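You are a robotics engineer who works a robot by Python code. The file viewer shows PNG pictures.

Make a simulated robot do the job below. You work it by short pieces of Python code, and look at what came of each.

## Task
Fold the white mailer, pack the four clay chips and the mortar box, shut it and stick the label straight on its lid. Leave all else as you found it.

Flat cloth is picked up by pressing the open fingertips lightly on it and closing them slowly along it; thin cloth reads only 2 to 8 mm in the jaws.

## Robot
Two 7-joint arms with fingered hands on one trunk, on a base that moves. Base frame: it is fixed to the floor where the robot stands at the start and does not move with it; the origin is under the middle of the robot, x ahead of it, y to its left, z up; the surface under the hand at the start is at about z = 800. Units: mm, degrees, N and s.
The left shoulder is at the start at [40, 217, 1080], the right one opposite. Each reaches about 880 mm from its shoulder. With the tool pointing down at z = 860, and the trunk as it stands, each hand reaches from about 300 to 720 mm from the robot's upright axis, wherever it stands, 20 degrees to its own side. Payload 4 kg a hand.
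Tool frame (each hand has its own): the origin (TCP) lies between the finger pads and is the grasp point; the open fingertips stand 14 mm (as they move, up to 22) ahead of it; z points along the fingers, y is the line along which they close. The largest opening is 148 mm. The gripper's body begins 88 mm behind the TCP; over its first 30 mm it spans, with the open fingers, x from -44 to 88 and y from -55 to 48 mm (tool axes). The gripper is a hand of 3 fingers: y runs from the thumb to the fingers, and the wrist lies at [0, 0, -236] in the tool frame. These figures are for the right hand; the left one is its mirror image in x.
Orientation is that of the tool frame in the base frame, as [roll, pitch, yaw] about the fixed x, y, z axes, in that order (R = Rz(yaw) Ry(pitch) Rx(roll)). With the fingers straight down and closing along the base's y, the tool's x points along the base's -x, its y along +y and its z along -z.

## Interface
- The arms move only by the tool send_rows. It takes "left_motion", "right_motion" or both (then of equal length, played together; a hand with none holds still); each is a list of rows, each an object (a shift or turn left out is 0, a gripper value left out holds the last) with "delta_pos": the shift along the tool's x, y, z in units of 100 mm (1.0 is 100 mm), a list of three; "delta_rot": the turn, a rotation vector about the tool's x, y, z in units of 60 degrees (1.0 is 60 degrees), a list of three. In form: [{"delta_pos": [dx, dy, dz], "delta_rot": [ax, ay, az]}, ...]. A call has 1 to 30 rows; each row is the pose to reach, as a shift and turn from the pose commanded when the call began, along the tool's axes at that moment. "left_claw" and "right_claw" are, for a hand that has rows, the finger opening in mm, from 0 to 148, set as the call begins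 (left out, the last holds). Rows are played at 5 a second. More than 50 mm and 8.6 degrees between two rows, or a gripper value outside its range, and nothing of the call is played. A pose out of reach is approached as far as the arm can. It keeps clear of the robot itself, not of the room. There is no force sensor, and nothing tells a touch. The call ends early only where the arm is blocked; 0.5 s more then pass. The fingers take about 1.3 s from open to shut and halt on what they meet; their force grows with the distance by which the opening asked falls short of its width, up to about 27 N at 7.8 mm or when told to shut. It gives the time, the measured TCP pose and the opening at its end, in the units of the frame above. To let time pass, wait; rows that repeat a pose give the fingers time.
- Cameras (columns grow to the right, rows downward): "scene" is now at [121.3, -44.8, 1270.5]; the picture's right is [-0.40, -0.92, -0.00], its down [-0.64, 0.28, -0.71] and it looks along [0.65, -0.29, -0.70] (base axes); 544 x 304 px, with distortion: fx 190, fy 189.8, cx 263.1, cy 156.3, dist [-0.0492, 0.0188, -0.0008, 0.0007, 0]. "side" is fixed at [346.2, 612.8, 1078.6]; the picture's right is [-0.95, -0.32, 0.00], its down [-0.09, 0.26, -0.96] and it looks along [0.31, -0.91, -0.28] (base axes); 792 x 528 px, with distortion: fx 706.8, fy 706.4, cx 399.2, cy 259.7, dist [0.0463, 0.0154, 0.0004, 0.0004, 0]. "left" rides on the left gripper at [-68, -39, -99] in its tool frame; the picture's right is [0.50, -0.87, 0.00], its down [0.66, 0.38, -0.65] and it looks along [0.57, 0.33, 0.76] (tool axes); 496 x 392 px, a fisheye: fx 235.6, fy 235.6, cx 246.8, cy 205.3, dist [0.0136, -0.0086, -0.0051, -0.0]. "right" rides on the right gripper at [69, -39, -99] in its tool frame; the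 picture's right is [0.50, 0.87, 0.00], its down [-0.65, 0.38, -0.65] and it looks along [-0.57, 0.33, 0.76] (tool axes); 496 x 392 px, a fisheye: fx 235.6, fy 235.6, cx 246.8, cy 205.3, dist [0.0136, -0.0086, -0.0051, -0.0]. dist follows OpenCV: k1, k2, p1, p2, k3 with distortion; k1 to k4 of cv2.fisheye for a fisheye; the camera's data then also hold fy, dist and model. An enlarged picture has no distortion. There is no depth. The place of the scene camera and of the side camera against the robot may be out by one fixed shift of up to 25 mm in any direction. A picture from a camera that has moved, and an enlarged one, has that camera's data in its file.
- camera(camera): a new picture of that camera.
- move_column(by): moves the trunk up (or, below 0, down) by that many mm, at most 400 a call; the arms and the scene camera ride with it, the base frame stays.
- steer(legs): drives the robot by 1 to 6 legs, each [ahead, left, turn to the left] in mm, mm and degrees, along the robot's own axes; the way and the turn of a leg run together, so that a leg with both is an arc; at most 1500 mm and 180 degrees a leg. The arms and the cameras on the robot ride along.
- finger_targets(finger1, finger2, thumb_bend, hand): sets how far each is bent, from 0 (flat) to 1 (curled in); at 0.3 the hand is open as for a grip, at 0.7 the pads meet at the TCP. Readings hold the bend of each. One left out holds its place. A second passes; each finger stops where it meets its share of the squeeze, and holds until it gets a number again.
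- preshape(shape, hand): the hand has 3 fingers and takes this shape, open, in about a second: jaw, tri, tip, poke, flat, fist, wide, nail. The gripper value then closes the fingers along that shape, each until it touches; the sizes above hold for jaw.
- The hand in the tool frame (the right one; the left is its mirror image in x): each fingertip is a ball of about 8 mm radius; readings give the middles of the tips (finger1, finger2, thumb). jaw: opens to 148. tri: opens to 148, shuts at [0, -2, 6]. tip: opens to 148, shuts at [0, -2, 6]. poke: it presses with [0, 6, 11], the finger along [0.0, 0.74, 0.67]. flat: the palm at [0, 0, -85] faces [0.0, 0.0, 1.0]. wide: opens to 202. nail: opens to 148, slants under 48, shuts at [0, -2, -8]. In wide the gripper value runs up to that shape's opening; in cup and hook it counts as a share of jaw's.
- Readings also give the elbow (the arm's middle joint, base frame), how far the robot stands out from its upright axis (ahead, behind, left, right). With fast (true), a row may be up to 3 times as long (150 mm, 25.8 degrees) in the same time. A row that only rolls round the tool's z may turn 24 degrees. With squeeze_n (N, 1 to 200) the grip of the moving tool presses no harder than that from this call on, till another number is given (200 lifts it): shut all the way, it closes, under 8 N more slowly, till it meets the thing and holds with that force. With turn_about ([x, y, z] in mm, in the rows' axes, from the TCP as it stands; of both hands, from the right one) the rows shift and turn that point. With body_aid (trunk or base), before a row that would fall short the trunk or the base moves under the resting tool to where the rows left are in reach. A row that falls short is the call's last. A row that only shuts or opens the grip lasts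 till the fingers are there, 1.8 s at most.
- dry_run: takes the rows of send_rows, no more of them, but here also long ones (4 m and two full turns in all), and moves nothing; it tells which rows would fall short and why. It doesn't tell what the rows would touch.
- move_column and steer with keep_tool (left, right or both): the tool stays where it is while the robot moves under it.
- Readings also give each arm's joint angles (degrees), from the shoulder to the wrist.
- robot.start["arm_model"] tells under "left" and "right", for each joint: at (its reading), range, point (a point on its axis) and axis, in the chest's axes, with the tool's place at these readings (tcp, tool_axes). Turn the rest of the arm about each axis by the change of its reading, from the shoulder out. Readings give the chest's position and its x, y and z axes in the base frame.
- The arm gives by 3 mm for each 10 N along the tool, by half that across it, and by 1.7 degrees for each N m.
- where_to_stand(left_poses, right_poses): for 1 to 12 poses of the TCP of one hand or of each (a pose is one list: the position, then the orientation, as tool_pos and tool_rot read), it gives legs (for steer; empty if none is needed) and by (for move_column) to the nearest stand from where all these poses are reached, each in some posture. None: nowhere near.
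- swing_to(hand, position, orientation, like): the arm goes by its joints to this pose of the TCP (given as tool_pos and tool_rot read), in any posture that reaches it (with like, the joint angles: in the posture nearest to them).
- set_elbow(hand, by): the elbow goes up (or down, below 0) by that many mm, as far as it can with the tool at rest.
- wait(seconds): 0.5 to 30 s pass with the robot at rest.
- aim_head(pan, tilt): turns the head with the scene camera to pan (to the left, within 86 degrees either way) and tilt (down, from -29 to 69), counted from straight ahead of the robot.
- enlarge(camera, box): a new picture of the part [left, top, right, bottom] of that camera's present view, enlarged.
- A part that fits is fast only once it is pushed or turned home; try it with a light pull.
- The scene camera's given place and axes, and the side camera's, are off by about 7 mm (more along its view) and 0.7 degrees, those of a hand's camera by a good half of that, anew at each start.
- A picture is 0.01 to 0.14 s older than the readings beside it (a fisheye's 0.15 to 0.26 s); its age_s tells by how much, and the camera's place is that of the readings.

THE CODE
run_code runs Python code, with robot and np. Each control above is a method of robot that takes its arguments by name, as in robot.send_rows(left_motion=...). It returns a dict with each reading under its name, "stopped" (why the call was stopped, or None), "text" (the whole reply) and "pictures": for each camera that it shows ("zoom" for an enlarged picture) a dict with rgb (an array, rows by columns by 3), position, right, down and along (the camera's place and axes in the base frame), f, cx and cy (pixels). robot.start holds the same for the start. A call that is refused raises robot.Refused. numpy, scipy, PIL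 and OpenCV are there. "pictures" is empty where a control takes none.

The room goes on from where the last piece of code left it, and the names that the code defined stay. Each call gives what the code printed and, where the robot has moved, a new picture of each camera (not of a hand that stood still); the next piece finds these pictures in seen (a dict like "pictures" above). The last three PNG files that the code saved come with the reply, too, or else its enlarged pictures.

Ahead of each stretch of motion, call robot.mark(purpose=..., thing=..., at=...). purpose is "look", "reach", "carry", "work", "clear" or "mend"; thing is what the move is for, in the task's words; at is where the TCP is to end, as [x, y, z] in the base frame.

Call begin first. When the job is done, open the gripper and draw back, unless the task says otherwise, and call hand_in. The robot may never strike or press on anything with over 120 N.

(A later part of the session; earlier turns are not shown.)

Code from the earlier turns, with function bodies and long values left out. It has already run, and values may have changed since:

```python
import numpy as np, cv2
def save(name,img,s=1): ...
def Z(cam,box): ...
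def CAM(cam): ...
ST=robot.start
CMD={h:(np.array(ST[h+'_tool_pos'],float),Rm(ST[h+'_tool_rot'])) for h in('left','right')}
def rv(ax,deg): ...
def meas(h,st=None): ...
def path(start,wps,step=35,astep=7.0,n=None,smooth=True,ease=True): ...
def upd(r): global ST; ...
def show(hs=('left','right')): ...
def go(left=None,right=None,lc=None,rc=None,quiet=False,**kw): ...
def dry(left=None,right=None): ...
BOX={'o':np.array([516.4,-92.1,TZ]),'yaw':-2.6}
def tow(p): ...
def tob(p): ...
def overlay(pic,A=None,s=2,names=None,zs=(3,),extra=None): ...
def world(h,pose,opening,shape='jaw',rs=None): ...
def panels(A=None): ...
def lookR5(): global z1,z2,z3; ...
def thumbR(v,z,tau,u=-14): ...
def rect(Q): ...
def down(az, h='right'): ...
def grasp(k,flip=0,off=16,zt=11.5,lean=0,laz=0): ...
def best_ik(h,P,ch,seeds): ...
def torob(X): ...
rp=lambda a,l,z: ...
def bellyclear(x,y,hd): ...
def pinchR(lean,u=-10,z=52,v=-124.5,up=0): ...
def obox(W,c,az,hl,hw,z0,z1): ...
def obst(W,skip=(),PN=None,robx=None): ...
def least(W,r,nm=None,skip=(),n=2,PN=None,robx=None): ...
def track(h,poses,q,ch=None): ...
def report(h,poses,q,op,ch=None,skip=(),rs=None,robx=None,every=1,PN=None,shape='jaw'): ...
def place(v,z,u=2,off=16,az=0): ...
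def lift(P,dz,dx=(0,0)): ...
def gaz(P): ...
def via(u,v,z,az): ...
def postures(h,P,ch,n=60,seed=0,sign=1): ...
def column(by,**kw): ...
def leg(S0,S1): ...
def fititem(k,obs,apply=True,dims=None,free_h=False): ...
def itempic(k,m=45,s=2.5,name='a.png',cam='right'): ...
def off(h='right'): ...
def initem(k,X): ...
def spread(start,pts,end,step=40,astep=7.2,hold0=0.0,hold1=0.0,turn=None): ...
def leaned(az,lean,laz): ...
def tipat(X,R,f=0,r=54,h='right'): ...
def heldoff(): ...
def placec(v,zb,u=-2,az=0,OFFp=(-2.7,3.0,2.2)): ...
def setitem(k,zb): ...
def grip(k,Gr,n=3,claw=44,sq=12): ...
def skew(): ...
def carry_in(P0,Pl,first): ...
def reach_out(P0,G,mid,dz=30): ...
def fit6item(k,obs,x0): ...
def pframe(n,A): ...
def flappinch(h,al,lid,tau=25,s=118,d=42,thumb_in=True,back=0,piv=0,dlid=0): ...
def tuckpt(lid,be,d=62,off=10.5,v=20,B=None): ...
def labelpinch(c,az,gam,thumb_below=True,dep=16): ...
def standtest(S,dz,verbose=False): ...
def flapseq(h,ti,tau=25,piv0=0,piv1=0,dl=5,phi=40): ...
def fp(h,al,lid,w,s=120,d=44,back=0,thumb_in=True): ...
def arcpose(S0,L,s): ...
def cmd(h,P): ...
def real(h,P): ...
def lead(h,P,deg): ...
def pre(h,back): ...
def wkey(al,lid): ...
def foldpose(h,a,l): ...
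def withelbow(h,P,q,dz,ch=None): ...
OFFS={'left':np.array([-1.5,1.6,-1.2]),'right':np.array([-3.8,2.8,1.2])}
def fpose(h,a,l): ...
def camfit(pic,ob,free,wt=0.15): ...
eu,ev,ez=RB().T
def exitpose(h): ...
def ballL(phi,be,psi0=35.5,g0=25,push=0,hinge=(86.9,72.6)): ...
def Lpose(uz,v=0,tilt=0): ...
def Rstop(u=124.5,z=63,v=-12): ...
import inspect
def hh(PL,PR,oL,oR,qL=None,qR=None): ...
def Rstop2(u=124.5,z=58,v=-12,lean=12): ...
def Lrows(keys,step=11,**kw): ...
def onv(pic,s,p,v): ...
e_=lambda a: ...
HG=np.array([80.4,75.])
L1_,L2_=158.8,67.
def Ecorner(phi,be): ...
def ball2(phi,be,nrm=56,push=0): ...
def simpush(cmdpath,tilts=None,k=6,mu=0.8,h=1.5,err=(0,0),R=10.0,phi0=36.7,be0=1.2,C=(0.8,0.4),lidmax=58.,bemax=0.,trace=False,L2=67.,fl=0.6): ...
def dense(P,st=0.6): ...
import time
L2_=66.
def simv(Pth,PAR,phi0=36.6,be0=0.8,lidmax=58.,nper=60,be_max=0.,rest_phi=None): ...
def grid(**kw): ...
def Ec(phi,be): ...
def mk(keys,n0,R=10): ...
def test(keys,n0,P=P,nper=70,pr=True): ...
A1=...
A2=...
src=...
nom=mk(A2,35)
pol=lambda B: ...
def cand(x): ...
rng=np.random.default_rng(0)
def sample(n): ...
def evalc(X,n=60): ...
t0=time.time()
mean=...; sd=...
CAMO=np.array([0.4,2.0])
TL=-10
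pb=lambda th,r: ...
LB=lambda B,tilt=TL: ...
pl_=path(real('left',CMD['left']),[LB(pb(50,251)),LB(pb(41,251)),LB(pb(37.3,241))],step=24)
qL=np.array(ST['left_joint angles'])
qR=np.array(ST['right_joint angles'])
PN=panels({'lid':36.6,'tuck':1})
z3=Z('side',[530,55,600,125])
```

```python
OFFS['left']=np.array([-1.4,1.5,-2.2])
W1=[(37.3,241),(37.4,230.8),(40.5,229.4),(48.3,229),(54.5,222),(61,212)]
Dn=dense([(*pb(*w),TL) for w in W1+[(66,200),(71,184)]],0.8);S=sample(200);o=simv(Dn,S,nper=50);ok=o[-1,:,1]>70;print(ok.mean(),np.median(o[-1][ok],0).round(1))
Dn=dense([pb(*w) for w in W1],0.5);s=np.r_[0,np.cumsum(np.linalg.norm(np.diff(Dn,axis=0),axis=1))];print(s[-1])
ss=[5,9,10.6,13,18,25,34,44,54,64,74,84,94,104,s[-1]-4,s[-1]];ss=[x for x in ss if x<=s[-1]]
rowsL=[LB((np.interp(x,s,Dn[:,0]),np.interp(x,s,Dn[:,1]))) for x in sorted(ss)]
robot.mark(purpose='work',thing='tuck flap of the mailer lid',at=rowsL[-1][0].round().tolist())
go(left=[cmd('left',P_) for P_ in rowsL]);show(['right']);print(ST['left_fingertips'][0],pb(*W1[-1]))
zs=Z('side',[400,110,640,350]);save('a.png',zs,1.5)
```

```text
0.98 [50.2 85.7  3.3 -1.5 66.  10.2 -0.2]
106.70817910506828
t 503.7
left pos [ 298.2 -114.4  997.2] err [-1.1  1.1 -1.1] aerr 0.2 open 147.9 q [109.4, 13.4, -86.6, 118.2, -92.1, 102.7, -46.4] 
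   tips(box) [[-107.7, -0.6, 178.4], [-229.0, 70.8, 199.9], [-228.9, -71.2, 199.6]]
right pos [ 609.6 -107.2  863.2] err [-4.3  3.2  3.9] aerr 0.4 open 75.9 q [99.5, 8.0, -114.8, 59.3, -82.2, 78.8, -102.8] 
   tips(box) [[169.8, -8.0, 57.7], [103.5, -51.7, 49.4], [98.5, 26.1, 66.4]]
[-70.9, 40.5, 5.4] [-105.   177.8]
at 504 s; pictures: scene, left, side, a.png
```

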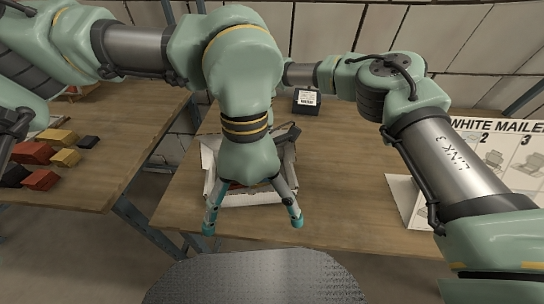

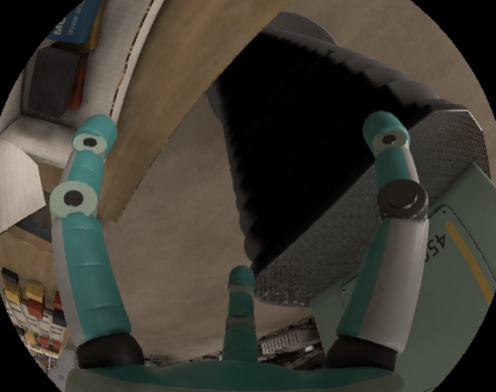

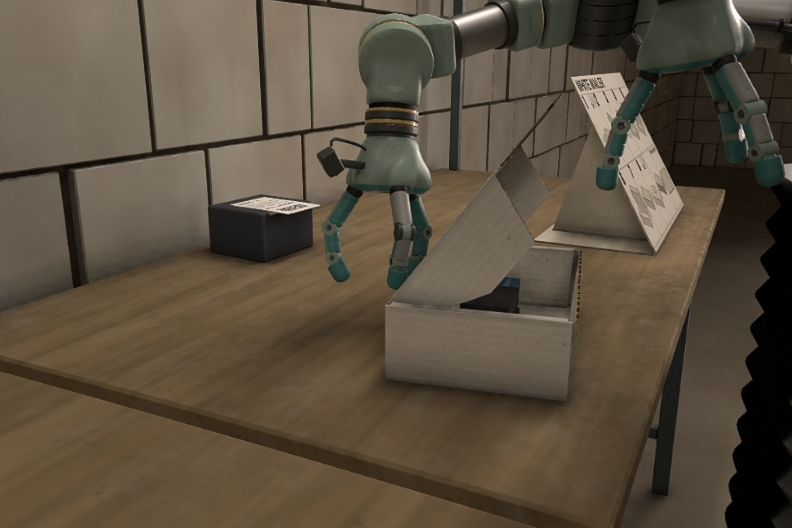

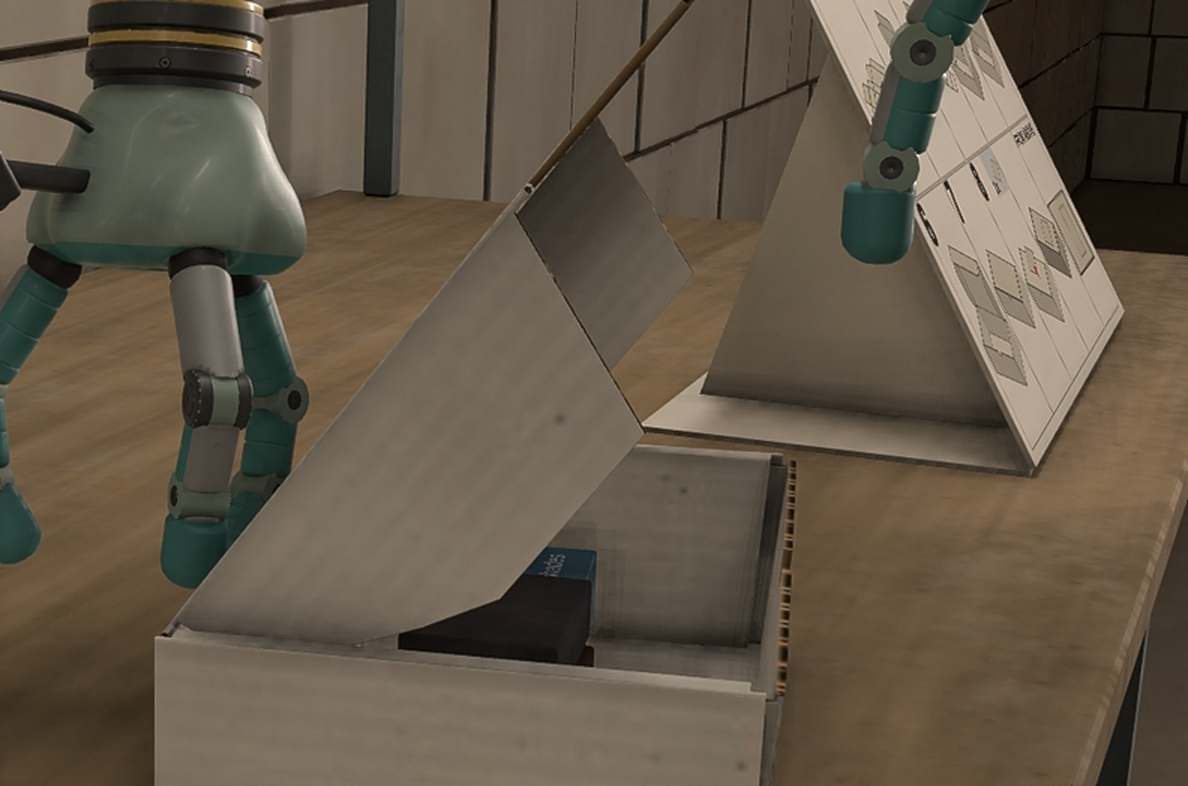

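```python
def simg(Pth,PAR,phi0=36.2,be0=0.8,lidmax=58.,nper=50,be_max=0.):
    """two balls on one tool; Pth rows: u,z of the point between their middles, tilt"""
    r=np.pi/180;k=PAR['k'];mu=PAR['mu'];h=PAR['h'];R=PAR['R'];ex,ez_=PAR['ex'],PAR['ez'];n=len(k);o=np.ones(n);AB=PAR['AB']/2
    ph=phi0*o*r;be=be0*o*r;m1=lidmax*o;m2=be_max*o;G=(36.4-(0.6*58-7))/np.sin(36.4*r)
    bx=Pth[0][0]+ex;bz=Pth[0][1]+ez_;w1=0*o;w2=0*o;vx=0*o;vz=0*o;FT=[0*o,0*o];Kc=5.;out=[]
    I1=Kc*226**2*8;I2=Kc*66**2*8;mb=Kc*8;sl=0*o
    for i in range(1,len(Pth)):
        for it in range(nper):
            f=(it+1)/nper;c=Pth[i-1]*(1-f)+Pth[i]*f;wt=(Pth[i][2]-Pth[i-1][2])*r/nper;ta=c[2]*r
            ps=ph+be;Hx=HG[0]-L1_*np.sin(ph);Hz=HG[1]+L1_*np.cos(ph);nx,nz=np.cos(ps),np.sin(ps);tx,tz=-nz,nx
            Q1=0;Q2=0;SX=0;SZ=0;Ns=[];cas=[]
            for j,sg in enumerate((1,-1)):
                cx=bx+sg*AB*np.cos(ta);cz=bz+sg*AB*np.sin(ta)
                a=(cx-Hx)*tx+(cz-Hz)*tz;b=(cx-Hx)*nx+(cz-Hz)*nz;ca=np.clip(a,0,L2_);cb=np.clip(b,h-2.5,h)
                d=np.hypot(a-ca,b-cb)+1e-9;ux=((a-ca)*tx+(b-cb)*nx)/d;uz=((a-ca)*tz+(b-cb)*nz)/d;X=Hx+ca*tx+cb*nx;Zz=Hz+ca*tz+cb*nz
                rx=vx-(Zz-bz)*wt+(Zz-HG[1])*w1+(Zz-Hz)*w2;rz=vz+(X-bx)*wt-(X-HG[0])*w1-(X-Hx)*w2
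                N=np.where(d<R,np.maximum(0,(R-d)*Kc-2*Kc*(rx*ux+rz*uz)),0);vt=-rx*uz+rz*ux
                FT[j]=np.clip(FT[j]+Kc*vt,-mu*N,mu*N);Fv=np.clip(FT[j]+Kc*vt,-mu*N,mu*N);Fx=-N*ux-Fv*uz;Fz=-N*uz+Fv*ux
                Q1=Q1+(X-HG[0])*Fz-(Zz-HG[1])*Fx;Q2=Q2+(X-Hx)*Fz-(Zz-Hz)*Fx;SX=SX+Fx;SZ=SZ+Fz;Ns.append(N);cas.append(ca)
            m1=np.maximum(m1,ph/r);m2=np.maximum(m2,be/r)
            Q1=Q1-k*(ph/r-(0.6*m1-7)-G*np.sin(ph));Q2=Q2-0.95*k*(be/r-np.maximum(0,0.6*m2-7)-be0)
            w1=w1+Q1/I1-w1*0.008;w2=w2+Q2/I2-w2*0.025;ph=ph+w1;be=be+w2
            sl=np.where(SX>1.5,np.minimum(PAR['slack'],sl+0.01*(SX-1.5)),sl)
            vx=vx+((c[0]+ex-sl-bx)/PAR['Cx']-SX)/mb-0.3*vx;vz=vz+((c[1]+ez_-bz)/0.35-SZ)/mb-0.3*vz;bx=bx+vx;bz=bz+vz
        out.append(np.stack([ph/r,be/r,SX,SZ,cas[0],Ns[0],Ns[1]],1))
    return np.array(out)
def groove(phi,be,tilt,push=0,R=10.3,AB=15.,roll0=None):
    """point between the pads' middles, with the edge in the groove, then the face on the far pad"""
    ps=phi+be;al=ps-tilt;E=Ec(phi,be);a0=np.degrees(np.arccos(AB/2/R))
    if al<=a0: M=E+e_(ps+90)*1.0+np.sqrt(R*R-AB*AB/4)*e_(tilt)
    elif al<=90:
        hB=R-AB*np.cos(np.radians(al));B=E+hB*e_(ps-90)+np.sqrt(R*R-hB*hB)*e_(ps);M=B+AB/2*e_(tilt-90)
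    else:
        A=E-(AB+R*np.radians(al-90))*e_(ps)+R*e_(ps-90);M=A+AB/2*e_(tilt+90)
    dm=np.interp(be,[0,20,45,75,100],[ps,ps-14,ps-38,ps-62,ps-92])
    return np.r_[M-push*e_(dm),tilt]
KG=[(36.2,0.8,7,-6),(36.6,1,7,2),(40,4,11,4),(42,18,22,5),(43,32,33,5),(44,48,40,5),(45,64,42,4.5),(48,80,42,4),(54,94,42,4),(61,102,42,4),(67,102,42,4)]
GP=np.array([groove(*k_) for k_ in KG]);print(GP.round(1))
def sample2(n): S=sample(n);S.update(mu=rng.uniform(0.35,1.2,n),AB=rng.uniform(13,16,n),slack=rng.uniform(0,3,n),Cx=rng.uniform(0.3,0.7,n),R=rng.uniform(8.5,10.5,n),ex=rng.normal(0,2,n),ez=rng.normal(0,2,n));return S
S=sample2(300);Dn=dense(GP,0.7);o=simg(Dn,S);ok=o[-1,:,1]>88;print(ok.mean(),[ (kk,np.round(np.mean(S[kk][~ok]),2)) for kk in S])
for g in GP[1:]:
    i=min(len(o)-1,np.linalg.norm(Dn[:,:2]-g[:2],axis=1).argmin());print(np.percentile(o[i][ok],[10,50,90],axis=0).round(1).T.tolist())
```

```text
[[-57.3 267.8   7. ]
 [-54.  260.3   7. ]
 [-66.1 248.2  11. ]
 [-81.9 229.4  22. ]
 [-91.6 211.1  33. ]
 [-96.5 190.6  40. ]
 [-95.6 170.6  42. ]
 [-90.6 149.1  42. ]
 [-85.4 126.8  42. ]
 [-84.6 105.6  42. ]
 [-87.3  89.8  42. ]]
0.93 [('k', np.float64(4.64)), ('mu', np.float64(0.81)), ('h', np.float64(2.03)), ('R', np.float64(9.78)), ('ex', np.float64(0.19)), ('ez', np.float64(-1.74)), ('Cx', np.float64(0.47)), ('AB', np.float64(14.46)), ('slack', np.float64(1.44))]
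[[36.1, 36.9, 37.5], [0.9, 1.5, 5.3], [0.0, 2.1, 3.7], [-4.7, -2.8, -0.0], [66.0, 66.0, 66.0], [0.0, 0.1, 0.6], [0.0, 3.3, 5.6]]
[[37.0, 40.4, 41.4], [2.5, 4.6, 17.6], [1.3, 2.4, 5.0], [-5.8, -2.7, -1.5], [64.7, 66.0, 66.0], [0.0, 0.3, 0.9], [1.8, 3.3, 7.6]]
[[39.5, 41.9, 46.0], [7.0, 21.1, 29.6], [1.7, 3.3, 6.0], [-5.8, -3.2, -1.6], [64.0, 65.2, 66.0], [0.0, 0.7, 1.5], [2.1, 4.1, 7.6]]
[[41.4, 43.1, 45.5], [26.6, 35.2, 40.8], [1.6, 3.2, 6.2], [-5.1, -2.6, -1.3], [63.5, 64.5, 65.7], [0.0, 1.2, 2.2], [1.7, 3.7, 6.8]]
[[43.0, 44.2, 45.8], [44.0, 49.8, 54.0], [1.6, 3.3, 6.1], [-4.4, -2.3, -1.1], [62.1, 63.1, 64.2], [0.0, 2.2, 3.5], [1.3, 3.1, 5.8]]
[[44.5, 45.4, 46.7], [60.4, 65.1, 68.6], [1.7, 3.5, 6.5], [-4.0, -2.2, -1.0], [59.7, 60.8, 61.8], [1.4, 3.3, 5.9], [0.5, 2.3, 5.0]]
[[46.8, 47.7, 48.8], [77.2, 81.1, 84.0], [1.9, 3.9, 7.1], [-3.9, -2.1, -1.0], [56.4, 57.6, 58.6], [2.0, 4.0, 7.0], [0.0, 0.0, 1.6]]
[[51.5, 52.3, 53.3], [91.0, 95.0, 98.0], [2.2, 4.4, 8.1], [-3.7, -2.0, -1.0], [53.6, 54.9, 56.1], [2.4, 4.8, 8.7], [0.0, 0.0, 0.0]]
[[58.0, 58.9, 59.9], [97.3, 101.5, 104.5], [2.4, 4.9, 8.9], [-3.3, -1.8, -0.9], [51.6, 53.2, 54.5], [2.6, 5.2, 9.4], [0.0, 0.0, 0.0]]
[[63.7, 64.5, 65.5], [97.0, 101.3, 104.4], [2.5, 5.0, 9.1], [-2.5, -1.4, -0.7], [50.7, 52.4, 53.8], [2.6, 5.2, 9.4], [0.0, 0.0, 0.0]]
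at 504 s; pictures: none, as the robot has not moved
```

```python
KG=[(36.2,0.8,7,-6),(37,1,7,0),(43,4,13,2),(45,18,24,4.5),(45.5,32,34,5),(46,48,40,4.5),(47,64,40,4),(49,80,40,3.5),(54,93,40,3.5),(61,100,40,3.5),(67,100,40,3.5)]
GP=np.array([groove(*k_) for k_ in KG]);Dn=dense(GP,0.7);o=simg(Dn,S);ok=o[-1,:,1]>86;print(ok.mean(),[ (kk,np.round(np.mean(S[kk][~ok]),2)) for kk in ('k','mu','ex','ez')],np.percentile(o[-1][ok],[10,50,90],axis=0).round(1).T.tolist())
def GL(g,v=0,az=0):
    R=rv(-ev,g[2])@down(BOX['yaw']+az);return (tow([g[0]-CAMO[0],v,g[1]-CAMO[1]])-R@np.array([0,-2.5,7.0]),R)
qL=np.array(ST['left_joint angles']);qR=np.array(ST['right_joint angles'])
G0=GL(GP[0]+[-1,2,0]);P0=real('left',CMD['left'])
app=spread(P0,[tow([-150,0,262]),tow([-85,0,292])],G0,step=30)
PN=panels({'lid':36.3,'tuck':1})
for i,(P_,(q,e)) in enumerate(zip(app,track('left',app,qL))):
    op=max(0,148-max(0,i-1)*23);W,r,nm=world('left',P_,op);print(op,tob(P_[0]).round(),q.round(),hh(P_,meas('right'),op,76,q,qR),least(W,r,nm,(),1,PN=PN))
LP=[GL(g) for g in GP]
for k_,P_,(q,e) in zip(KG,LP,track('left',LP,q)):
    W,r,nm=world('left',P_,0);print(k_,q.round(),round(e),hh(P_,meas('right'),0,76,q,qR),'|',least(W,r,nm,('tuck',),3,PN=panels({'lid':k_[0],'tuck':k_[1]})))
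dry(left=[cmd('left',P_) for P_ in app+LP]);
```

```text
0.9566666666666667 [('k', np.float64(3.99)), ('mu', np.float64(0.76)), ('ex', np.float64(-2.17)), ('ez', np.float64(-1.91))] [[63.5, 64.6, 65.6], [95.2, 99.2, 102.6], [2.5, 4.9, 8.9], [-2.5, -1.3, -0.7], [50.5, 52.5, 53.9], [2.6, 5.0, 9.2], [0.0, 0.0, 0.0]]
148 [-186.    0.  210.] [112.  13. -87. 117. -92. 104. -54.] cam-arm 69 tuck:f0_1=50
148 [-181.    0.  224.] [114.  12. -87. 116. -92. 106. -62.] cam-arm 63 tuck:f0_1=43
125 [-170.    0.  240.] [117.  12. -87. 113. -92. 107. -71.] cam-arm 59 tuck:f0_1=38
102 [-155.    0.  257.] [119.  12. -88. 110. -92. 109. -82.] cam-arm 58 tuck:f0_2=35
79 [-131.   -0.  275.] [122.  12. -90. 106. -93. 111. -95.] cam-arm 58 tuck:f0_2=30
56 [-97.   0. 290.] [ 124.   12.  -92.  100.  -95.  112. -110.] cam-arm 59 tuck:tip0=24
33 [-77.  -0. 291.] [ 124.   12.  -94.   97.  -96.  111. -118.] cam-arm 61 tuck:tip0=23
10 [-65.  -0. 285.] [ 124.   12.  -94.   98.  -97.  109. -124.] cam-arm 64 tuck:tip0=16
0 [-57.   0. 275.] [ 123.   13.  -95.   99.  -99.  106. -128.] cam-arm 68 tuck:tip0=6
(36.2, 0.8, 7, -6) [ 122.   13.  -95.   99.  -99.  106. -128.] 0 cam-arm 67 | lid:tip0=68 dL:f1_2=122 dR:f0_2=122
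(37, 1, 7, 0) [ 122.   13.  -95.  100. -100.  105. -128.] 0 cam-arm 66 | lid:tip0=62 dL:f1_2=118 dR:f0_2=118
(43, 4, 13, 2) [ 121.   14.  -94.  110. -105.  102. -116.] 0 cam-arm 73 | lid:tip0=60 dL:f1_2=116 dR:f0_2=116
(45, 18, 24, 4.5) [ 121.   12.  -95.  123. -117.  101. -100.] 0 cam-arm 79 | lid:tip0=57 dL:f1_2=113 dR:f0_2=113
(45.5, 32, 34, 5) [ 122.    8.  -98.  132. -129.  104.  -87.] 0 cam-arm 84 | lid:tip0=56 dL:f1_2=112 dR:f0_2=112
(46, 48, 40, 4.5) [ 122.    3. -102.  137. -138.  107.  -78.] 0 cam-arm 96 | lid:tip0=55 F:tip2=99 belly:cam=105
(47, 64, 40, 4) [ 120.    2. -105.  138. -141.  107.  -76.] 0 cam-arm 107 | lid:f0_2=51 F:tip2=79 belly:cam=90
(49, 80, 40, 3.5) [ 118.    2. -108.  137. -145.  106.  -75.] 0 wrist-arm 110 | lid:f0_2=42 F:tip2=61 belly:cam=82
(54, 93, 40, 3.5) [ 116.    1. -111.  137. -148.  106.  -74.] 0 arm-arm 111 | lid:f0_2=32 F:tip2=41 belly:cam=71
(61, 100, 40, 3.5) [ 113.   -0. -114.  137. -151.  106.  -72.] 0 arm-arm 115 | F:tip2=21 lid:f0_1=25 belly:cam=58
(67, 100, 40, 3.5) [ 111.   -2. -116.  137. -154.  107.  -70.] 0 arm-arm 119 | F:tip2=9 lid:f0_1=22 belly:cam=47
every row is in reach
left fingertips at the last pose, as now bent (base frame): [[433.0, -177.0, 918.0], [423.0, -35.0, 917.0], [334.0, -113.0, 838.0]]
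at 504 s; pictures: scene, side
```

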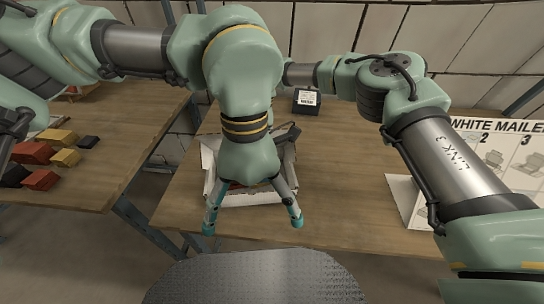

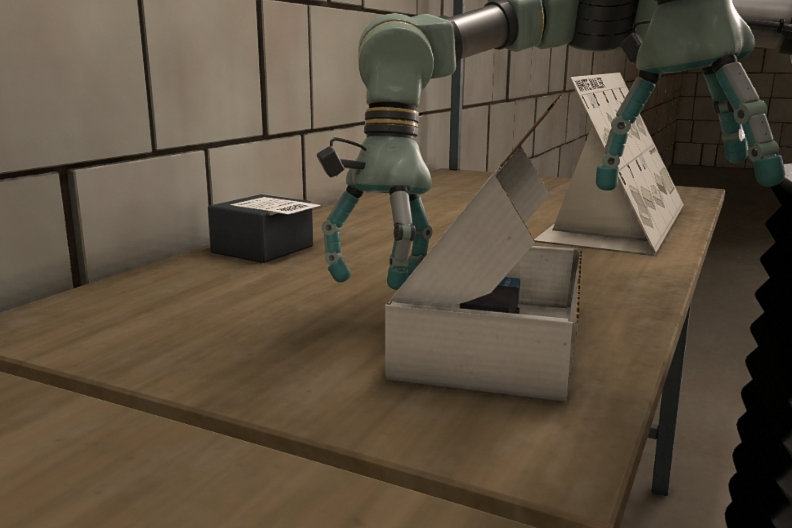

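```python
OFFS['left']=np.array([-2.0,1.5,-1.5])
Rb2=(CMD['right'][0]-eu*4.5,CMD['right'][1])
robot.mark(purpose='mend',thing='tuck flap of the mailer lid',at=G0[0].round().tolist())
go(left=[cmd('left',P_) for P_ in app],right=path(CMD['right'],[Rb2],n=4),lc=0,squeeze_n=200)
print(ST['left_fingertips'])
M0=GP[0]+[-1,2,0]
z3=Z('side',[525,45,605,125]);save('b.png',overlay(z3,s=1,names=['x'],extra=[tow([M0[0],0,M0[1]]),tow([Ec(36.2,0.8)[0],0,Ec(36.2,0.8)[1]])]),1.5)
zs=Z('side',[370,240,470,330]);save('a.png',zs,1.2)
```

```text
t 506.2
left pos [ 427.8 -105.6 1074.4] err [-2.2  1.7 -1.4] aerr 0.3 open 89.4 q [122.9, 13.4, -94.4, 100.0, -98.7, 106.2, -127.5] 
   tips(box) [[-32.8, -40.6, 272.4], [-32.3, 43.9, 271.8], [-111.5, -1.4, 262.9]]
right pos [ 606.6 -107.6  860.7] err [-2.8  3.1  1.4] aerr 0.4 open 75.9 q [99.7, 8.7, -114.8, 61.2, -82.5, 78.1, -101.4] 
   tips(box) [[166.8, -8.2, 55.2], [100.4, -51.9, 46.9], [95.5, 25.9, 63.9]]
[[-40.9, 23.8, 5.8], [43.6, 24.7, 6.3], [-1.3, -55.3, 5.7]]
at 507 s; pictures: scene, right, left, side, b.png, a.png
```

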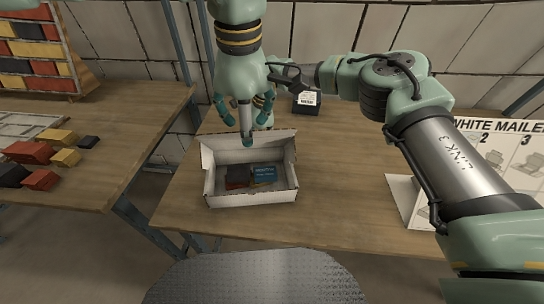

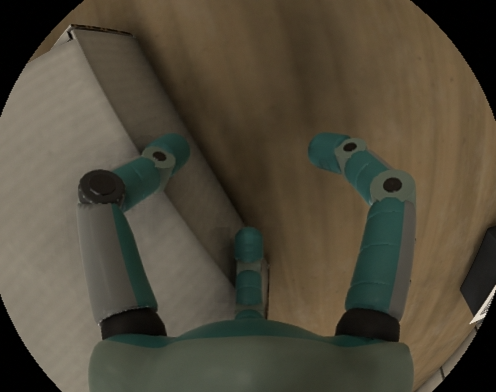

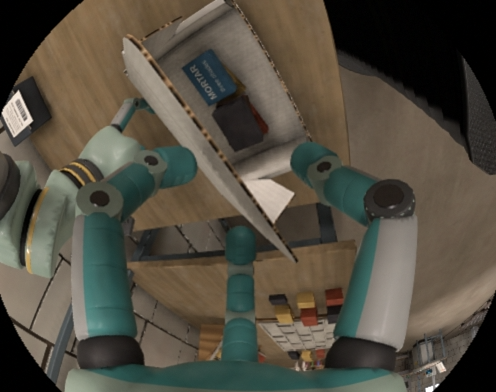

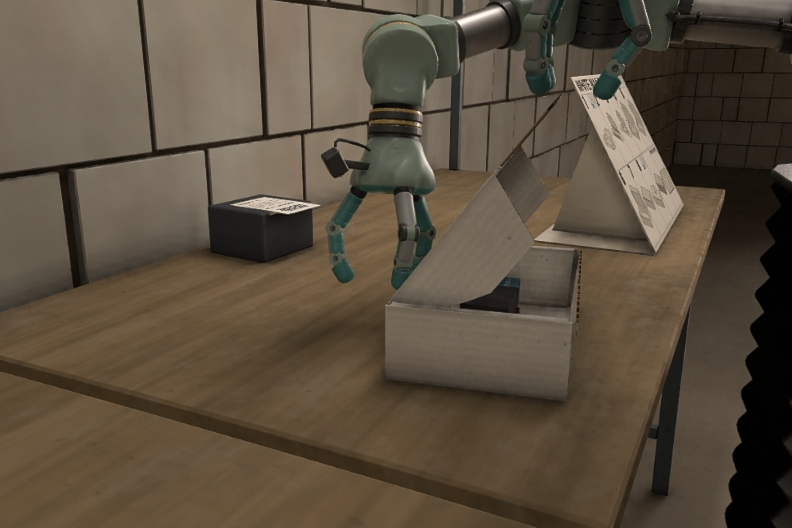

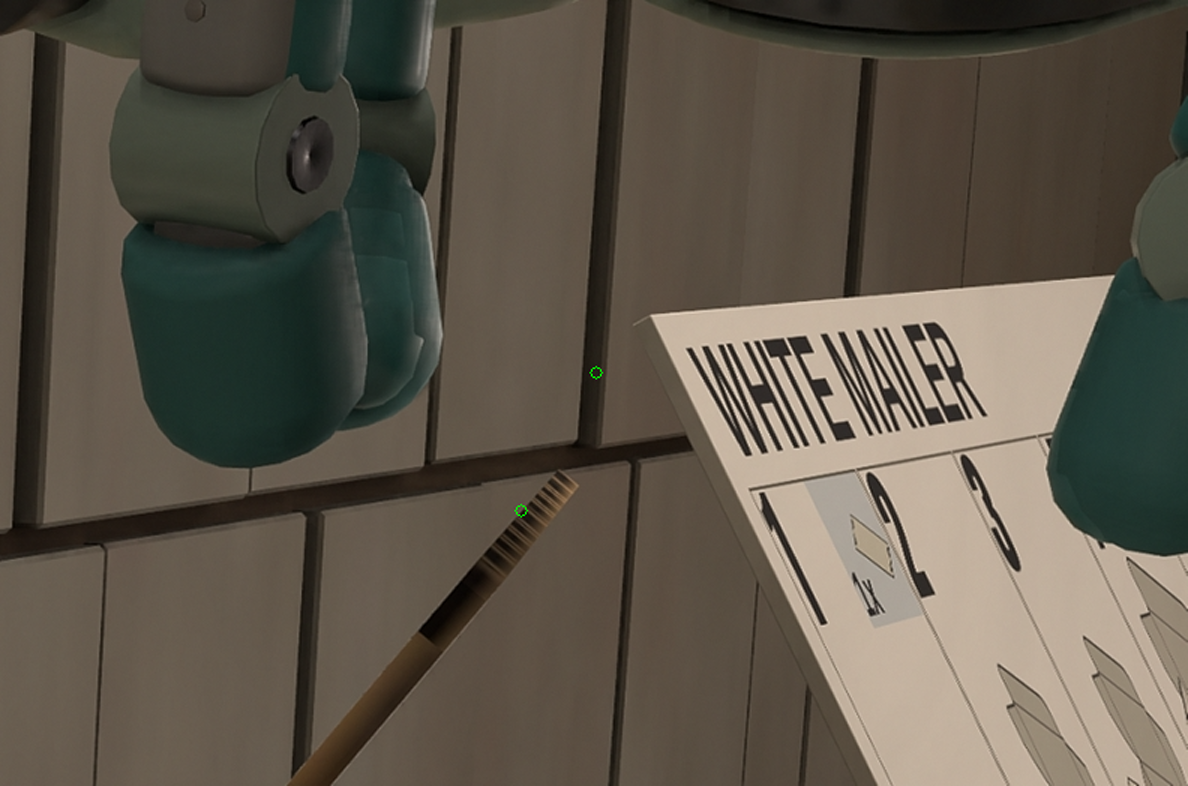

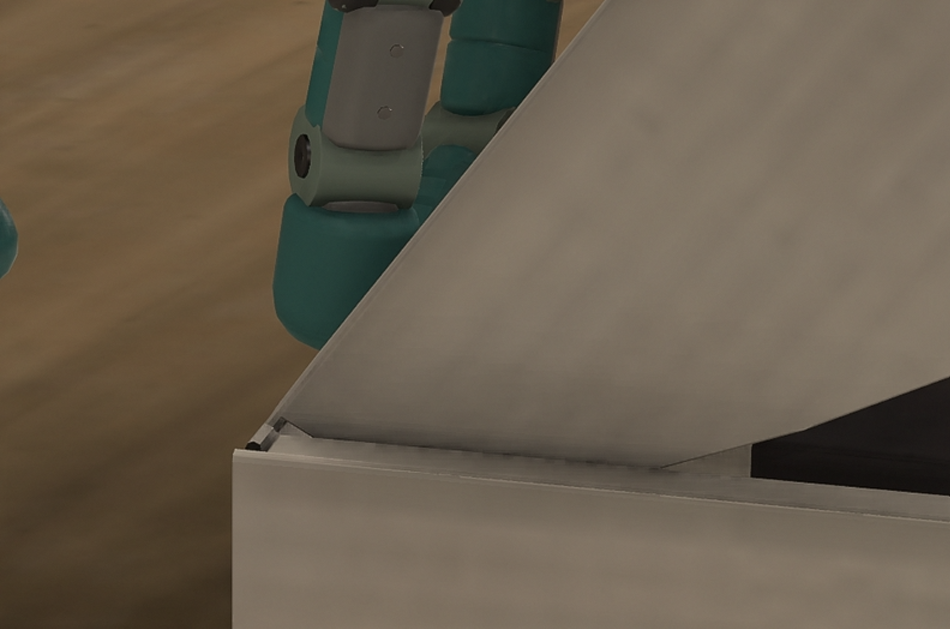

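```python
r=robot.camera(camera='left');print(r['text'][:1500]);print({k:v for k,v in ST.items() if 'left' in k or k=='text'})
```

```text
taken
{'text': "t: 506.2\nleft_tool_pos: [427.8, -105.6, 1074.4]\nleft_tool_rot: [173.1, 0.1, 93.9]\nleft_opening: 89.4\nleft_shape: jaw\nleft_bend: [0.49, 0.47, 0.44]\nleft_fingertips: [[-40.9, 23.8, 5.8], [43.6, 24.7, 6.3], [-1.3, -55.3, 5.7]]\nleft_joint angles: [122.9, 13.4, -94.4, 100.0, -98.7, 106.2, -127.5]\nleft_elbow: [332.0, 164.5, 1305.2]\nright_tool_pos: [606.6, -107.6, 860.7]\nright_tool_rot: [-169.5, -6.4, 36.0]\nright_opening: 75.9\nright_shape: jaw\nright_bend: [0.5, 0.5, 0.49]\nright_fingertips: [[40.3, 22.1, 6.9], [-39.6, 23.3, 6.1], [-0.4, -46.2, 6.1]]\nright_joint angles: [99.7, 8.7, -114.8, 61.2, -82.5, 78.1, -101.4]\nright_elbow: [409.8, -349.4, 1161.6]\nleft joints allow a turn about the tool's z of: [40.0, -330.0]\nright joints allow a turn about the tool's z of: [280.0, -70.0]\ntrunk travel left (down, up): [-280.0, 226.0]\nrobot x, y, heading: [-0.4, -124.4, 2.8]\nstands out: [686.0, 276.0, 327.0, 325.0]\nchest position: [2.7, -124.1, 1107.9]\nchest axes: [[0.9989, 0.0474, -0.005], [-0.0474, 0.9989, 0.0001], [0.005, 0.0001, 1.0]]\nhead pan, tilt: [-4.0, 46.0]", 'left_tool_pos': [427.8, -105.6, 1074.4], 'left_tool_rot': [173.1, 0.1, 93.9], 'left_opening': 89.4, 'left_shape': 'jaw', 'left_bend': [0.49, 0.47, 0.44], 'left_fingertips': [[-40.9, 23.8, 5.8], [43.6, 24.7, 6.3], [-1.3, -55.3, 5.7]], 'left_joint angles': [122.9, 13.4, -94.4, 100.0, -98.7, 106.2, -127.5], 'left_elbow': [332.0, 164.5, 1305.2], 'trunk travel left (down, up)': [-280.0, 226.0], "left joints allow a turn about the tool's z of": [40.0, -330.0]}
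at 509 s; pictures: none, as the robot has not moved
```

```python
z3=Z('side',[505,35,625,135]);save('b.png',overlay(z3,s=1,names=['x'],extra=[tow([M0[0],0,M0[1]]),tow([Ec(36.2,0.8)[0],0,Ec(36.2,0.8)[1]])]),1.5)
save('a.png',CAM('left'),2)
```

```text
at 509 s; pictures: b.png, a.png
```

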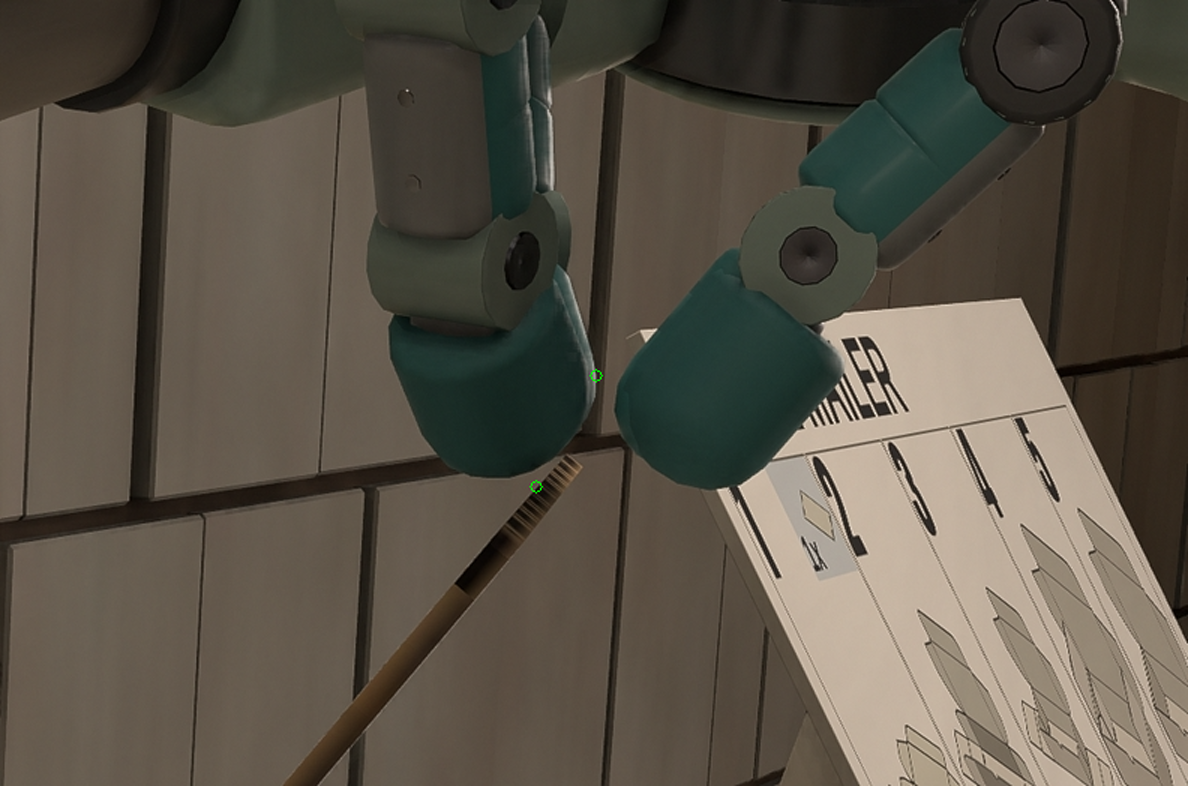

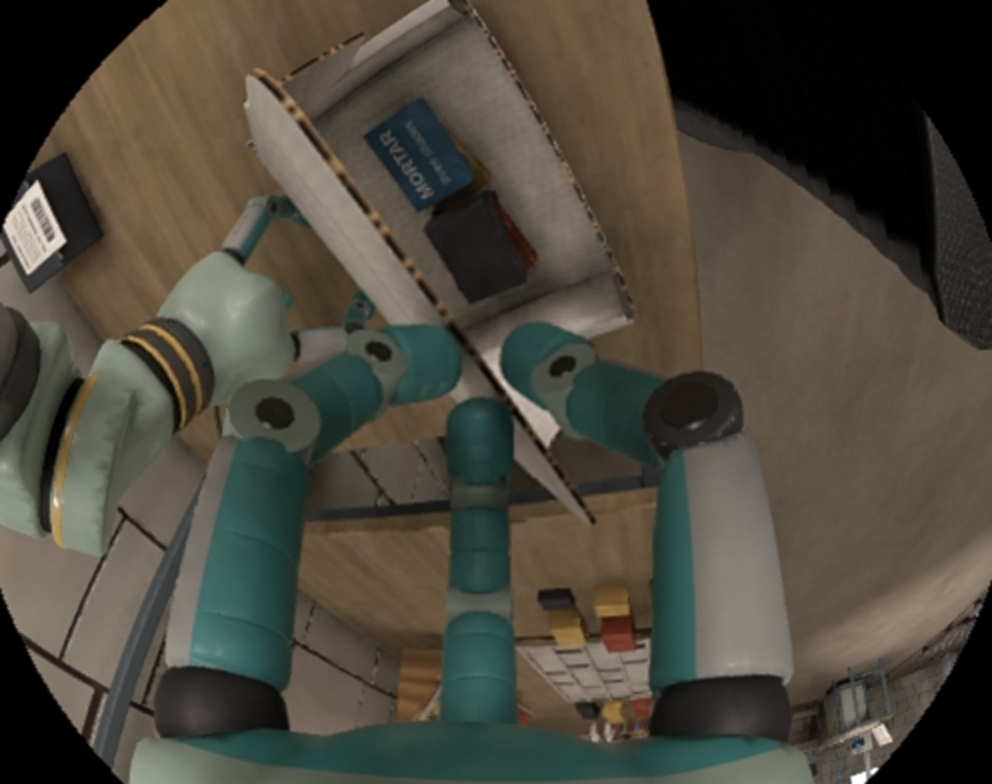

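```python
r=upd(robot.wait(seconds=1.0));show(['left']);print(ST['left_fingertips'])
z3=Z('side',[525,50,605,120]);save('b.png',overlay(z3,s=1,names=['x'],extra=[tow([M0[0],0,M0[1]]),tow([Ec(36.2,0.8)[0],0,Ec(36.2,0.8)[1]])]),1.5)
```

```text
left pos [ 428.2 -105.6 1074.2] err [-1.8  1.7 -1.6] aerr 0.4 open 0.0 q [122.9, 13.4, -94.4, 99.9, -98.7, 106.2, -127.4] 
   tips(box) [[-53.2, -5.1, 270.0], [-53.2, 5.4, 268.8], [-62.3, -0.4, 270.1]]
[[-5.3, 3.0, 5.4], [5.2, 3.0, 6.6], [-0.5, -6.0, 4.2]]
at 510 s; pictures: scene, left, side, b.png
```

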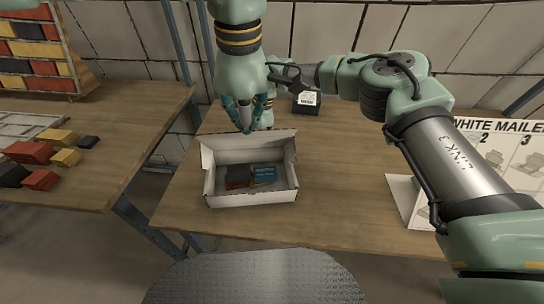

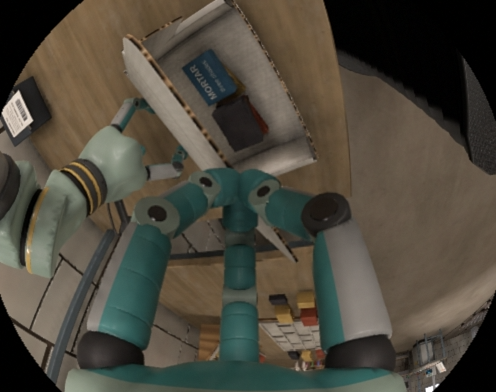

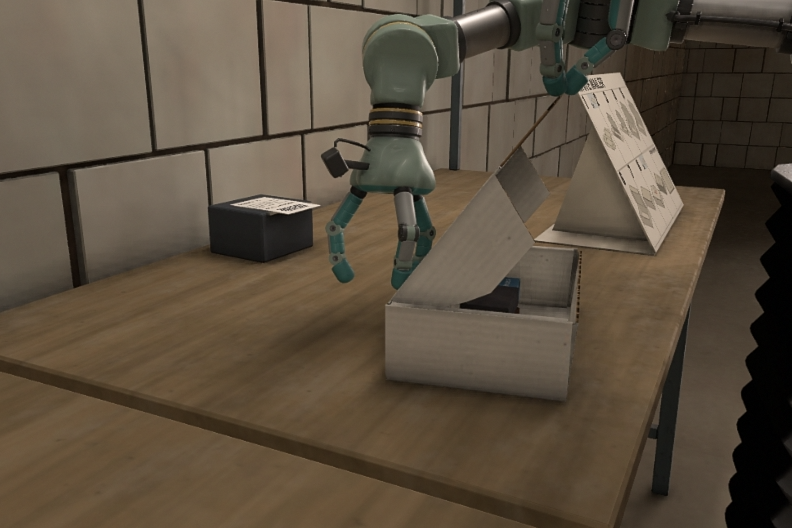

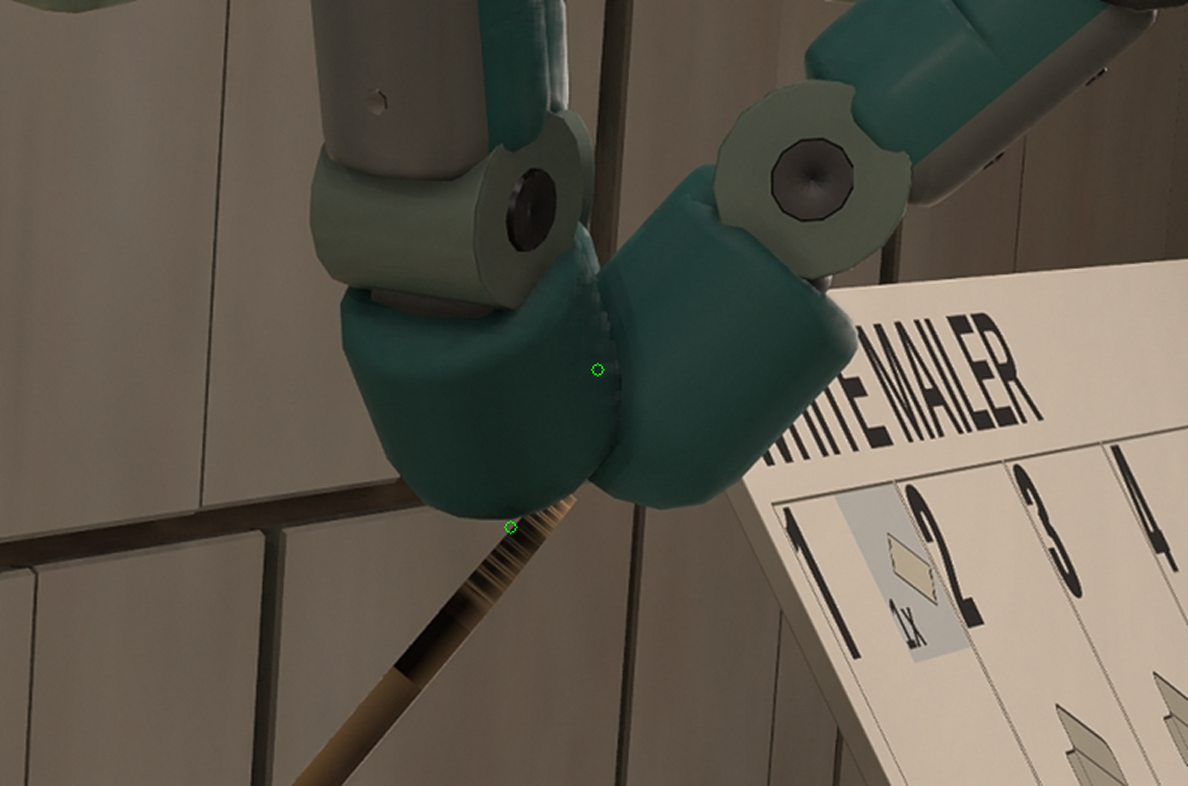

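```python
def trial(KG,AB,toff,S,pr=True):
    GP=np.array([groove(a,b,t+toff,p,AB=AB) for a,b,t,p in KG]);Dn=dense(GP,0.7);S=dict(S);S['AB']=AB+(S['AB']-14.5);o=simg(Dn,S,nper=45);ok=o[-1,:,1]>86
    F=np.hypot(o[:,:,2],o[:,:,3]).max(0)/S['k']
    print(AB,toff,'ok',ok.mean().round(2),[(kk,float(np.round(np.mean(S[kk][~ok]),2))) for kk in ('k','mu','ex','ez')] if (~ok).any() else '','end',np.percentile(o[-1][ok][:,[0,1,4]],[10,50,90],axis=0).round(0).T.tolist(),'Fmax/k',np.percentile(F,[50,95]).round(2))
    return GP
trial(KG,15,-11,S);trial(KG,19.5,-3,S);trial(KG,18,-5,S)
KG2=[(36.2,0.8,7,-6),(37,1,7,0),(43,4,9,2),(45,18,16,4.5),(45.5,32,25,5),(46,48,33,4.5),(47,64,38,4),(49,80,40,3.5),(54,93,40,3.5),(61,100,40,3.5),(67,100,40,3.5)]
trial(KG2,19.5,-3,S);trial(KG2,18,-5,S);
```

```text
15 -11 ok 0.73 [('k', 7.03), ('mu', 0.48), ('ex', 0.42), ('ez', -0.25)] end [[64.0, 65.0, 66.0], [95.0, 99.0, 102.0], [48.0, 50.0, 52.0]] Fmax/k [1.  1.5]
19.5 -3 ok 0.87 [('k', 8.05), ('mu', 0.47), ('ex', -0.41), ('ez', -0.4)] end [[63.0, 64.0, 65.0], [94.0, 99.0, 103.0], [46.0, 48.0, 50.0]] Fmax/k [0.9 1.4]
18 -5 ok 0.91 [('k', 6.31), ('mu', 0.38), ('ex', -0.44), ('ez', -0.86)] end [[63.0, 64.0, 66.0], [94.0, 99.0, 103.0], [46.0, 49.0, 51.0]] Fmax/k [0.9 1.3]
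19.5 -3 ok 0.92 [('k', 6.63), ('mu', 0.42), ('ex', -0.37), ('ez', -0.84)] end [[63.0, 64.0, 65.0], [94.0, 99.0, 103.0], [46.0, 48.0, 50.0]] Fmax/k [1.  1.5]
18 -5 ok 0.91 [('k', 6.27), ('mu', 0.39), ('ex', -0.45), ('ez', -1.03)] end [[64.0, 64.0, 66.0], [94.0, 99.0, 103.0], [46.0, 49.0, 50.0]] Fmax/k [1.  1.4]
at 510 s; pictures: none, as the robot has not moved
```

```python
p,R=meas('left');Mw=tow([-58.3,tob(p)[1],267.1]);MT=R.T@(Mw-p);print('M in tool',MT.round(1))
MT=np.array([0,MT[1]-0.3,MT[2]+0.3]);OFFS['left']=np.array([-1.8,1.7,-1.4]);TOFF=-4
def GL(g,v=0):
    R=rv(-ev,g[2]-TOFF)@down(BOX['yaw']);return (tow([g[0],v,g[1]])-R@MT,R)
GK=lambda a,b,t,p:groove(a,b,t+TOFF,p,AB=19)
def Grows(keys,step=10,first=None):
    Dn=dense([first if first is not None else GK(*keys[0])]+[GK(*k_) for k_ in keys[(0 if first is not None else 1):]],0.4);s=np.r_[0,np.cumsum(np.linalg.norm(np.diff(Dn[:,:2],axis=0),axis=1))]
    N=int(np.ceil(s[-1]/step));w=np.arange(1,N+1)/N;w=w-0.45*np.sin(2*np.pi*w)/(2*np.pi)
    return [GL([np.interp(x*s[-1],s,Dn[:,j]) for j in range(3)]) for x in w]
print([GK(*k_).round(1).tolist() for k_ in KG2[:4]])
g_a=GK(36.2,0.8,7,-3);g_b=GK(36.8,1,7,0)
rowsL=[GL([-55.5,267,3]),GL(g_a),GL(g_b)]+Grows([(36.8,1,7,0),(43,4,10,2)],step=8)
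robot.mark(purpose='work',thing='tuck flap of the mailer lid',at=rowsL[-1][0].round().tolist())
go(left=[cmd('left',P_) for P_ in rowsL],lc=5);print(ST['left_fingertips'])
g=GK(43,4,10,2)
z3=Z('side',[510,60,630,190]);save('b.png',overlay(z3,s=1,names=['x'],extra=[tow([g[0],0,g[1]]),tow([Ec(43,4)[0],0,Ec(43,4)[1]])]),1.5)
```

```text
M in tool [ 0.  -2.3  7.7]
[[-55.8, 265.6, 3.0], [-54.9, 258.8, 3.0], [-74.1, 240.2, 5.0], [-87.2, 220.6, 12.0]]
t 512.0
left pos [ 413.4 -106.4 1050. ] err [-0.6  2.1  1. ] aerr 0.5 open 5.1 q [121.2, 14.1, -93.7, 108.3, -102.2, 102.7, -118.0] 
   tips(box) [[-65.0, -9.2, 245.9], [-65.3, 9.3, 246.2], [-80.4, 0.3, 243.3]]
[[-9.5, 5.7, 6.0], [9.0, 5.6, 5.6], [0.1, -9.8, 5.9]]
at 512 s; pictures: scene, left, side, b.png
```

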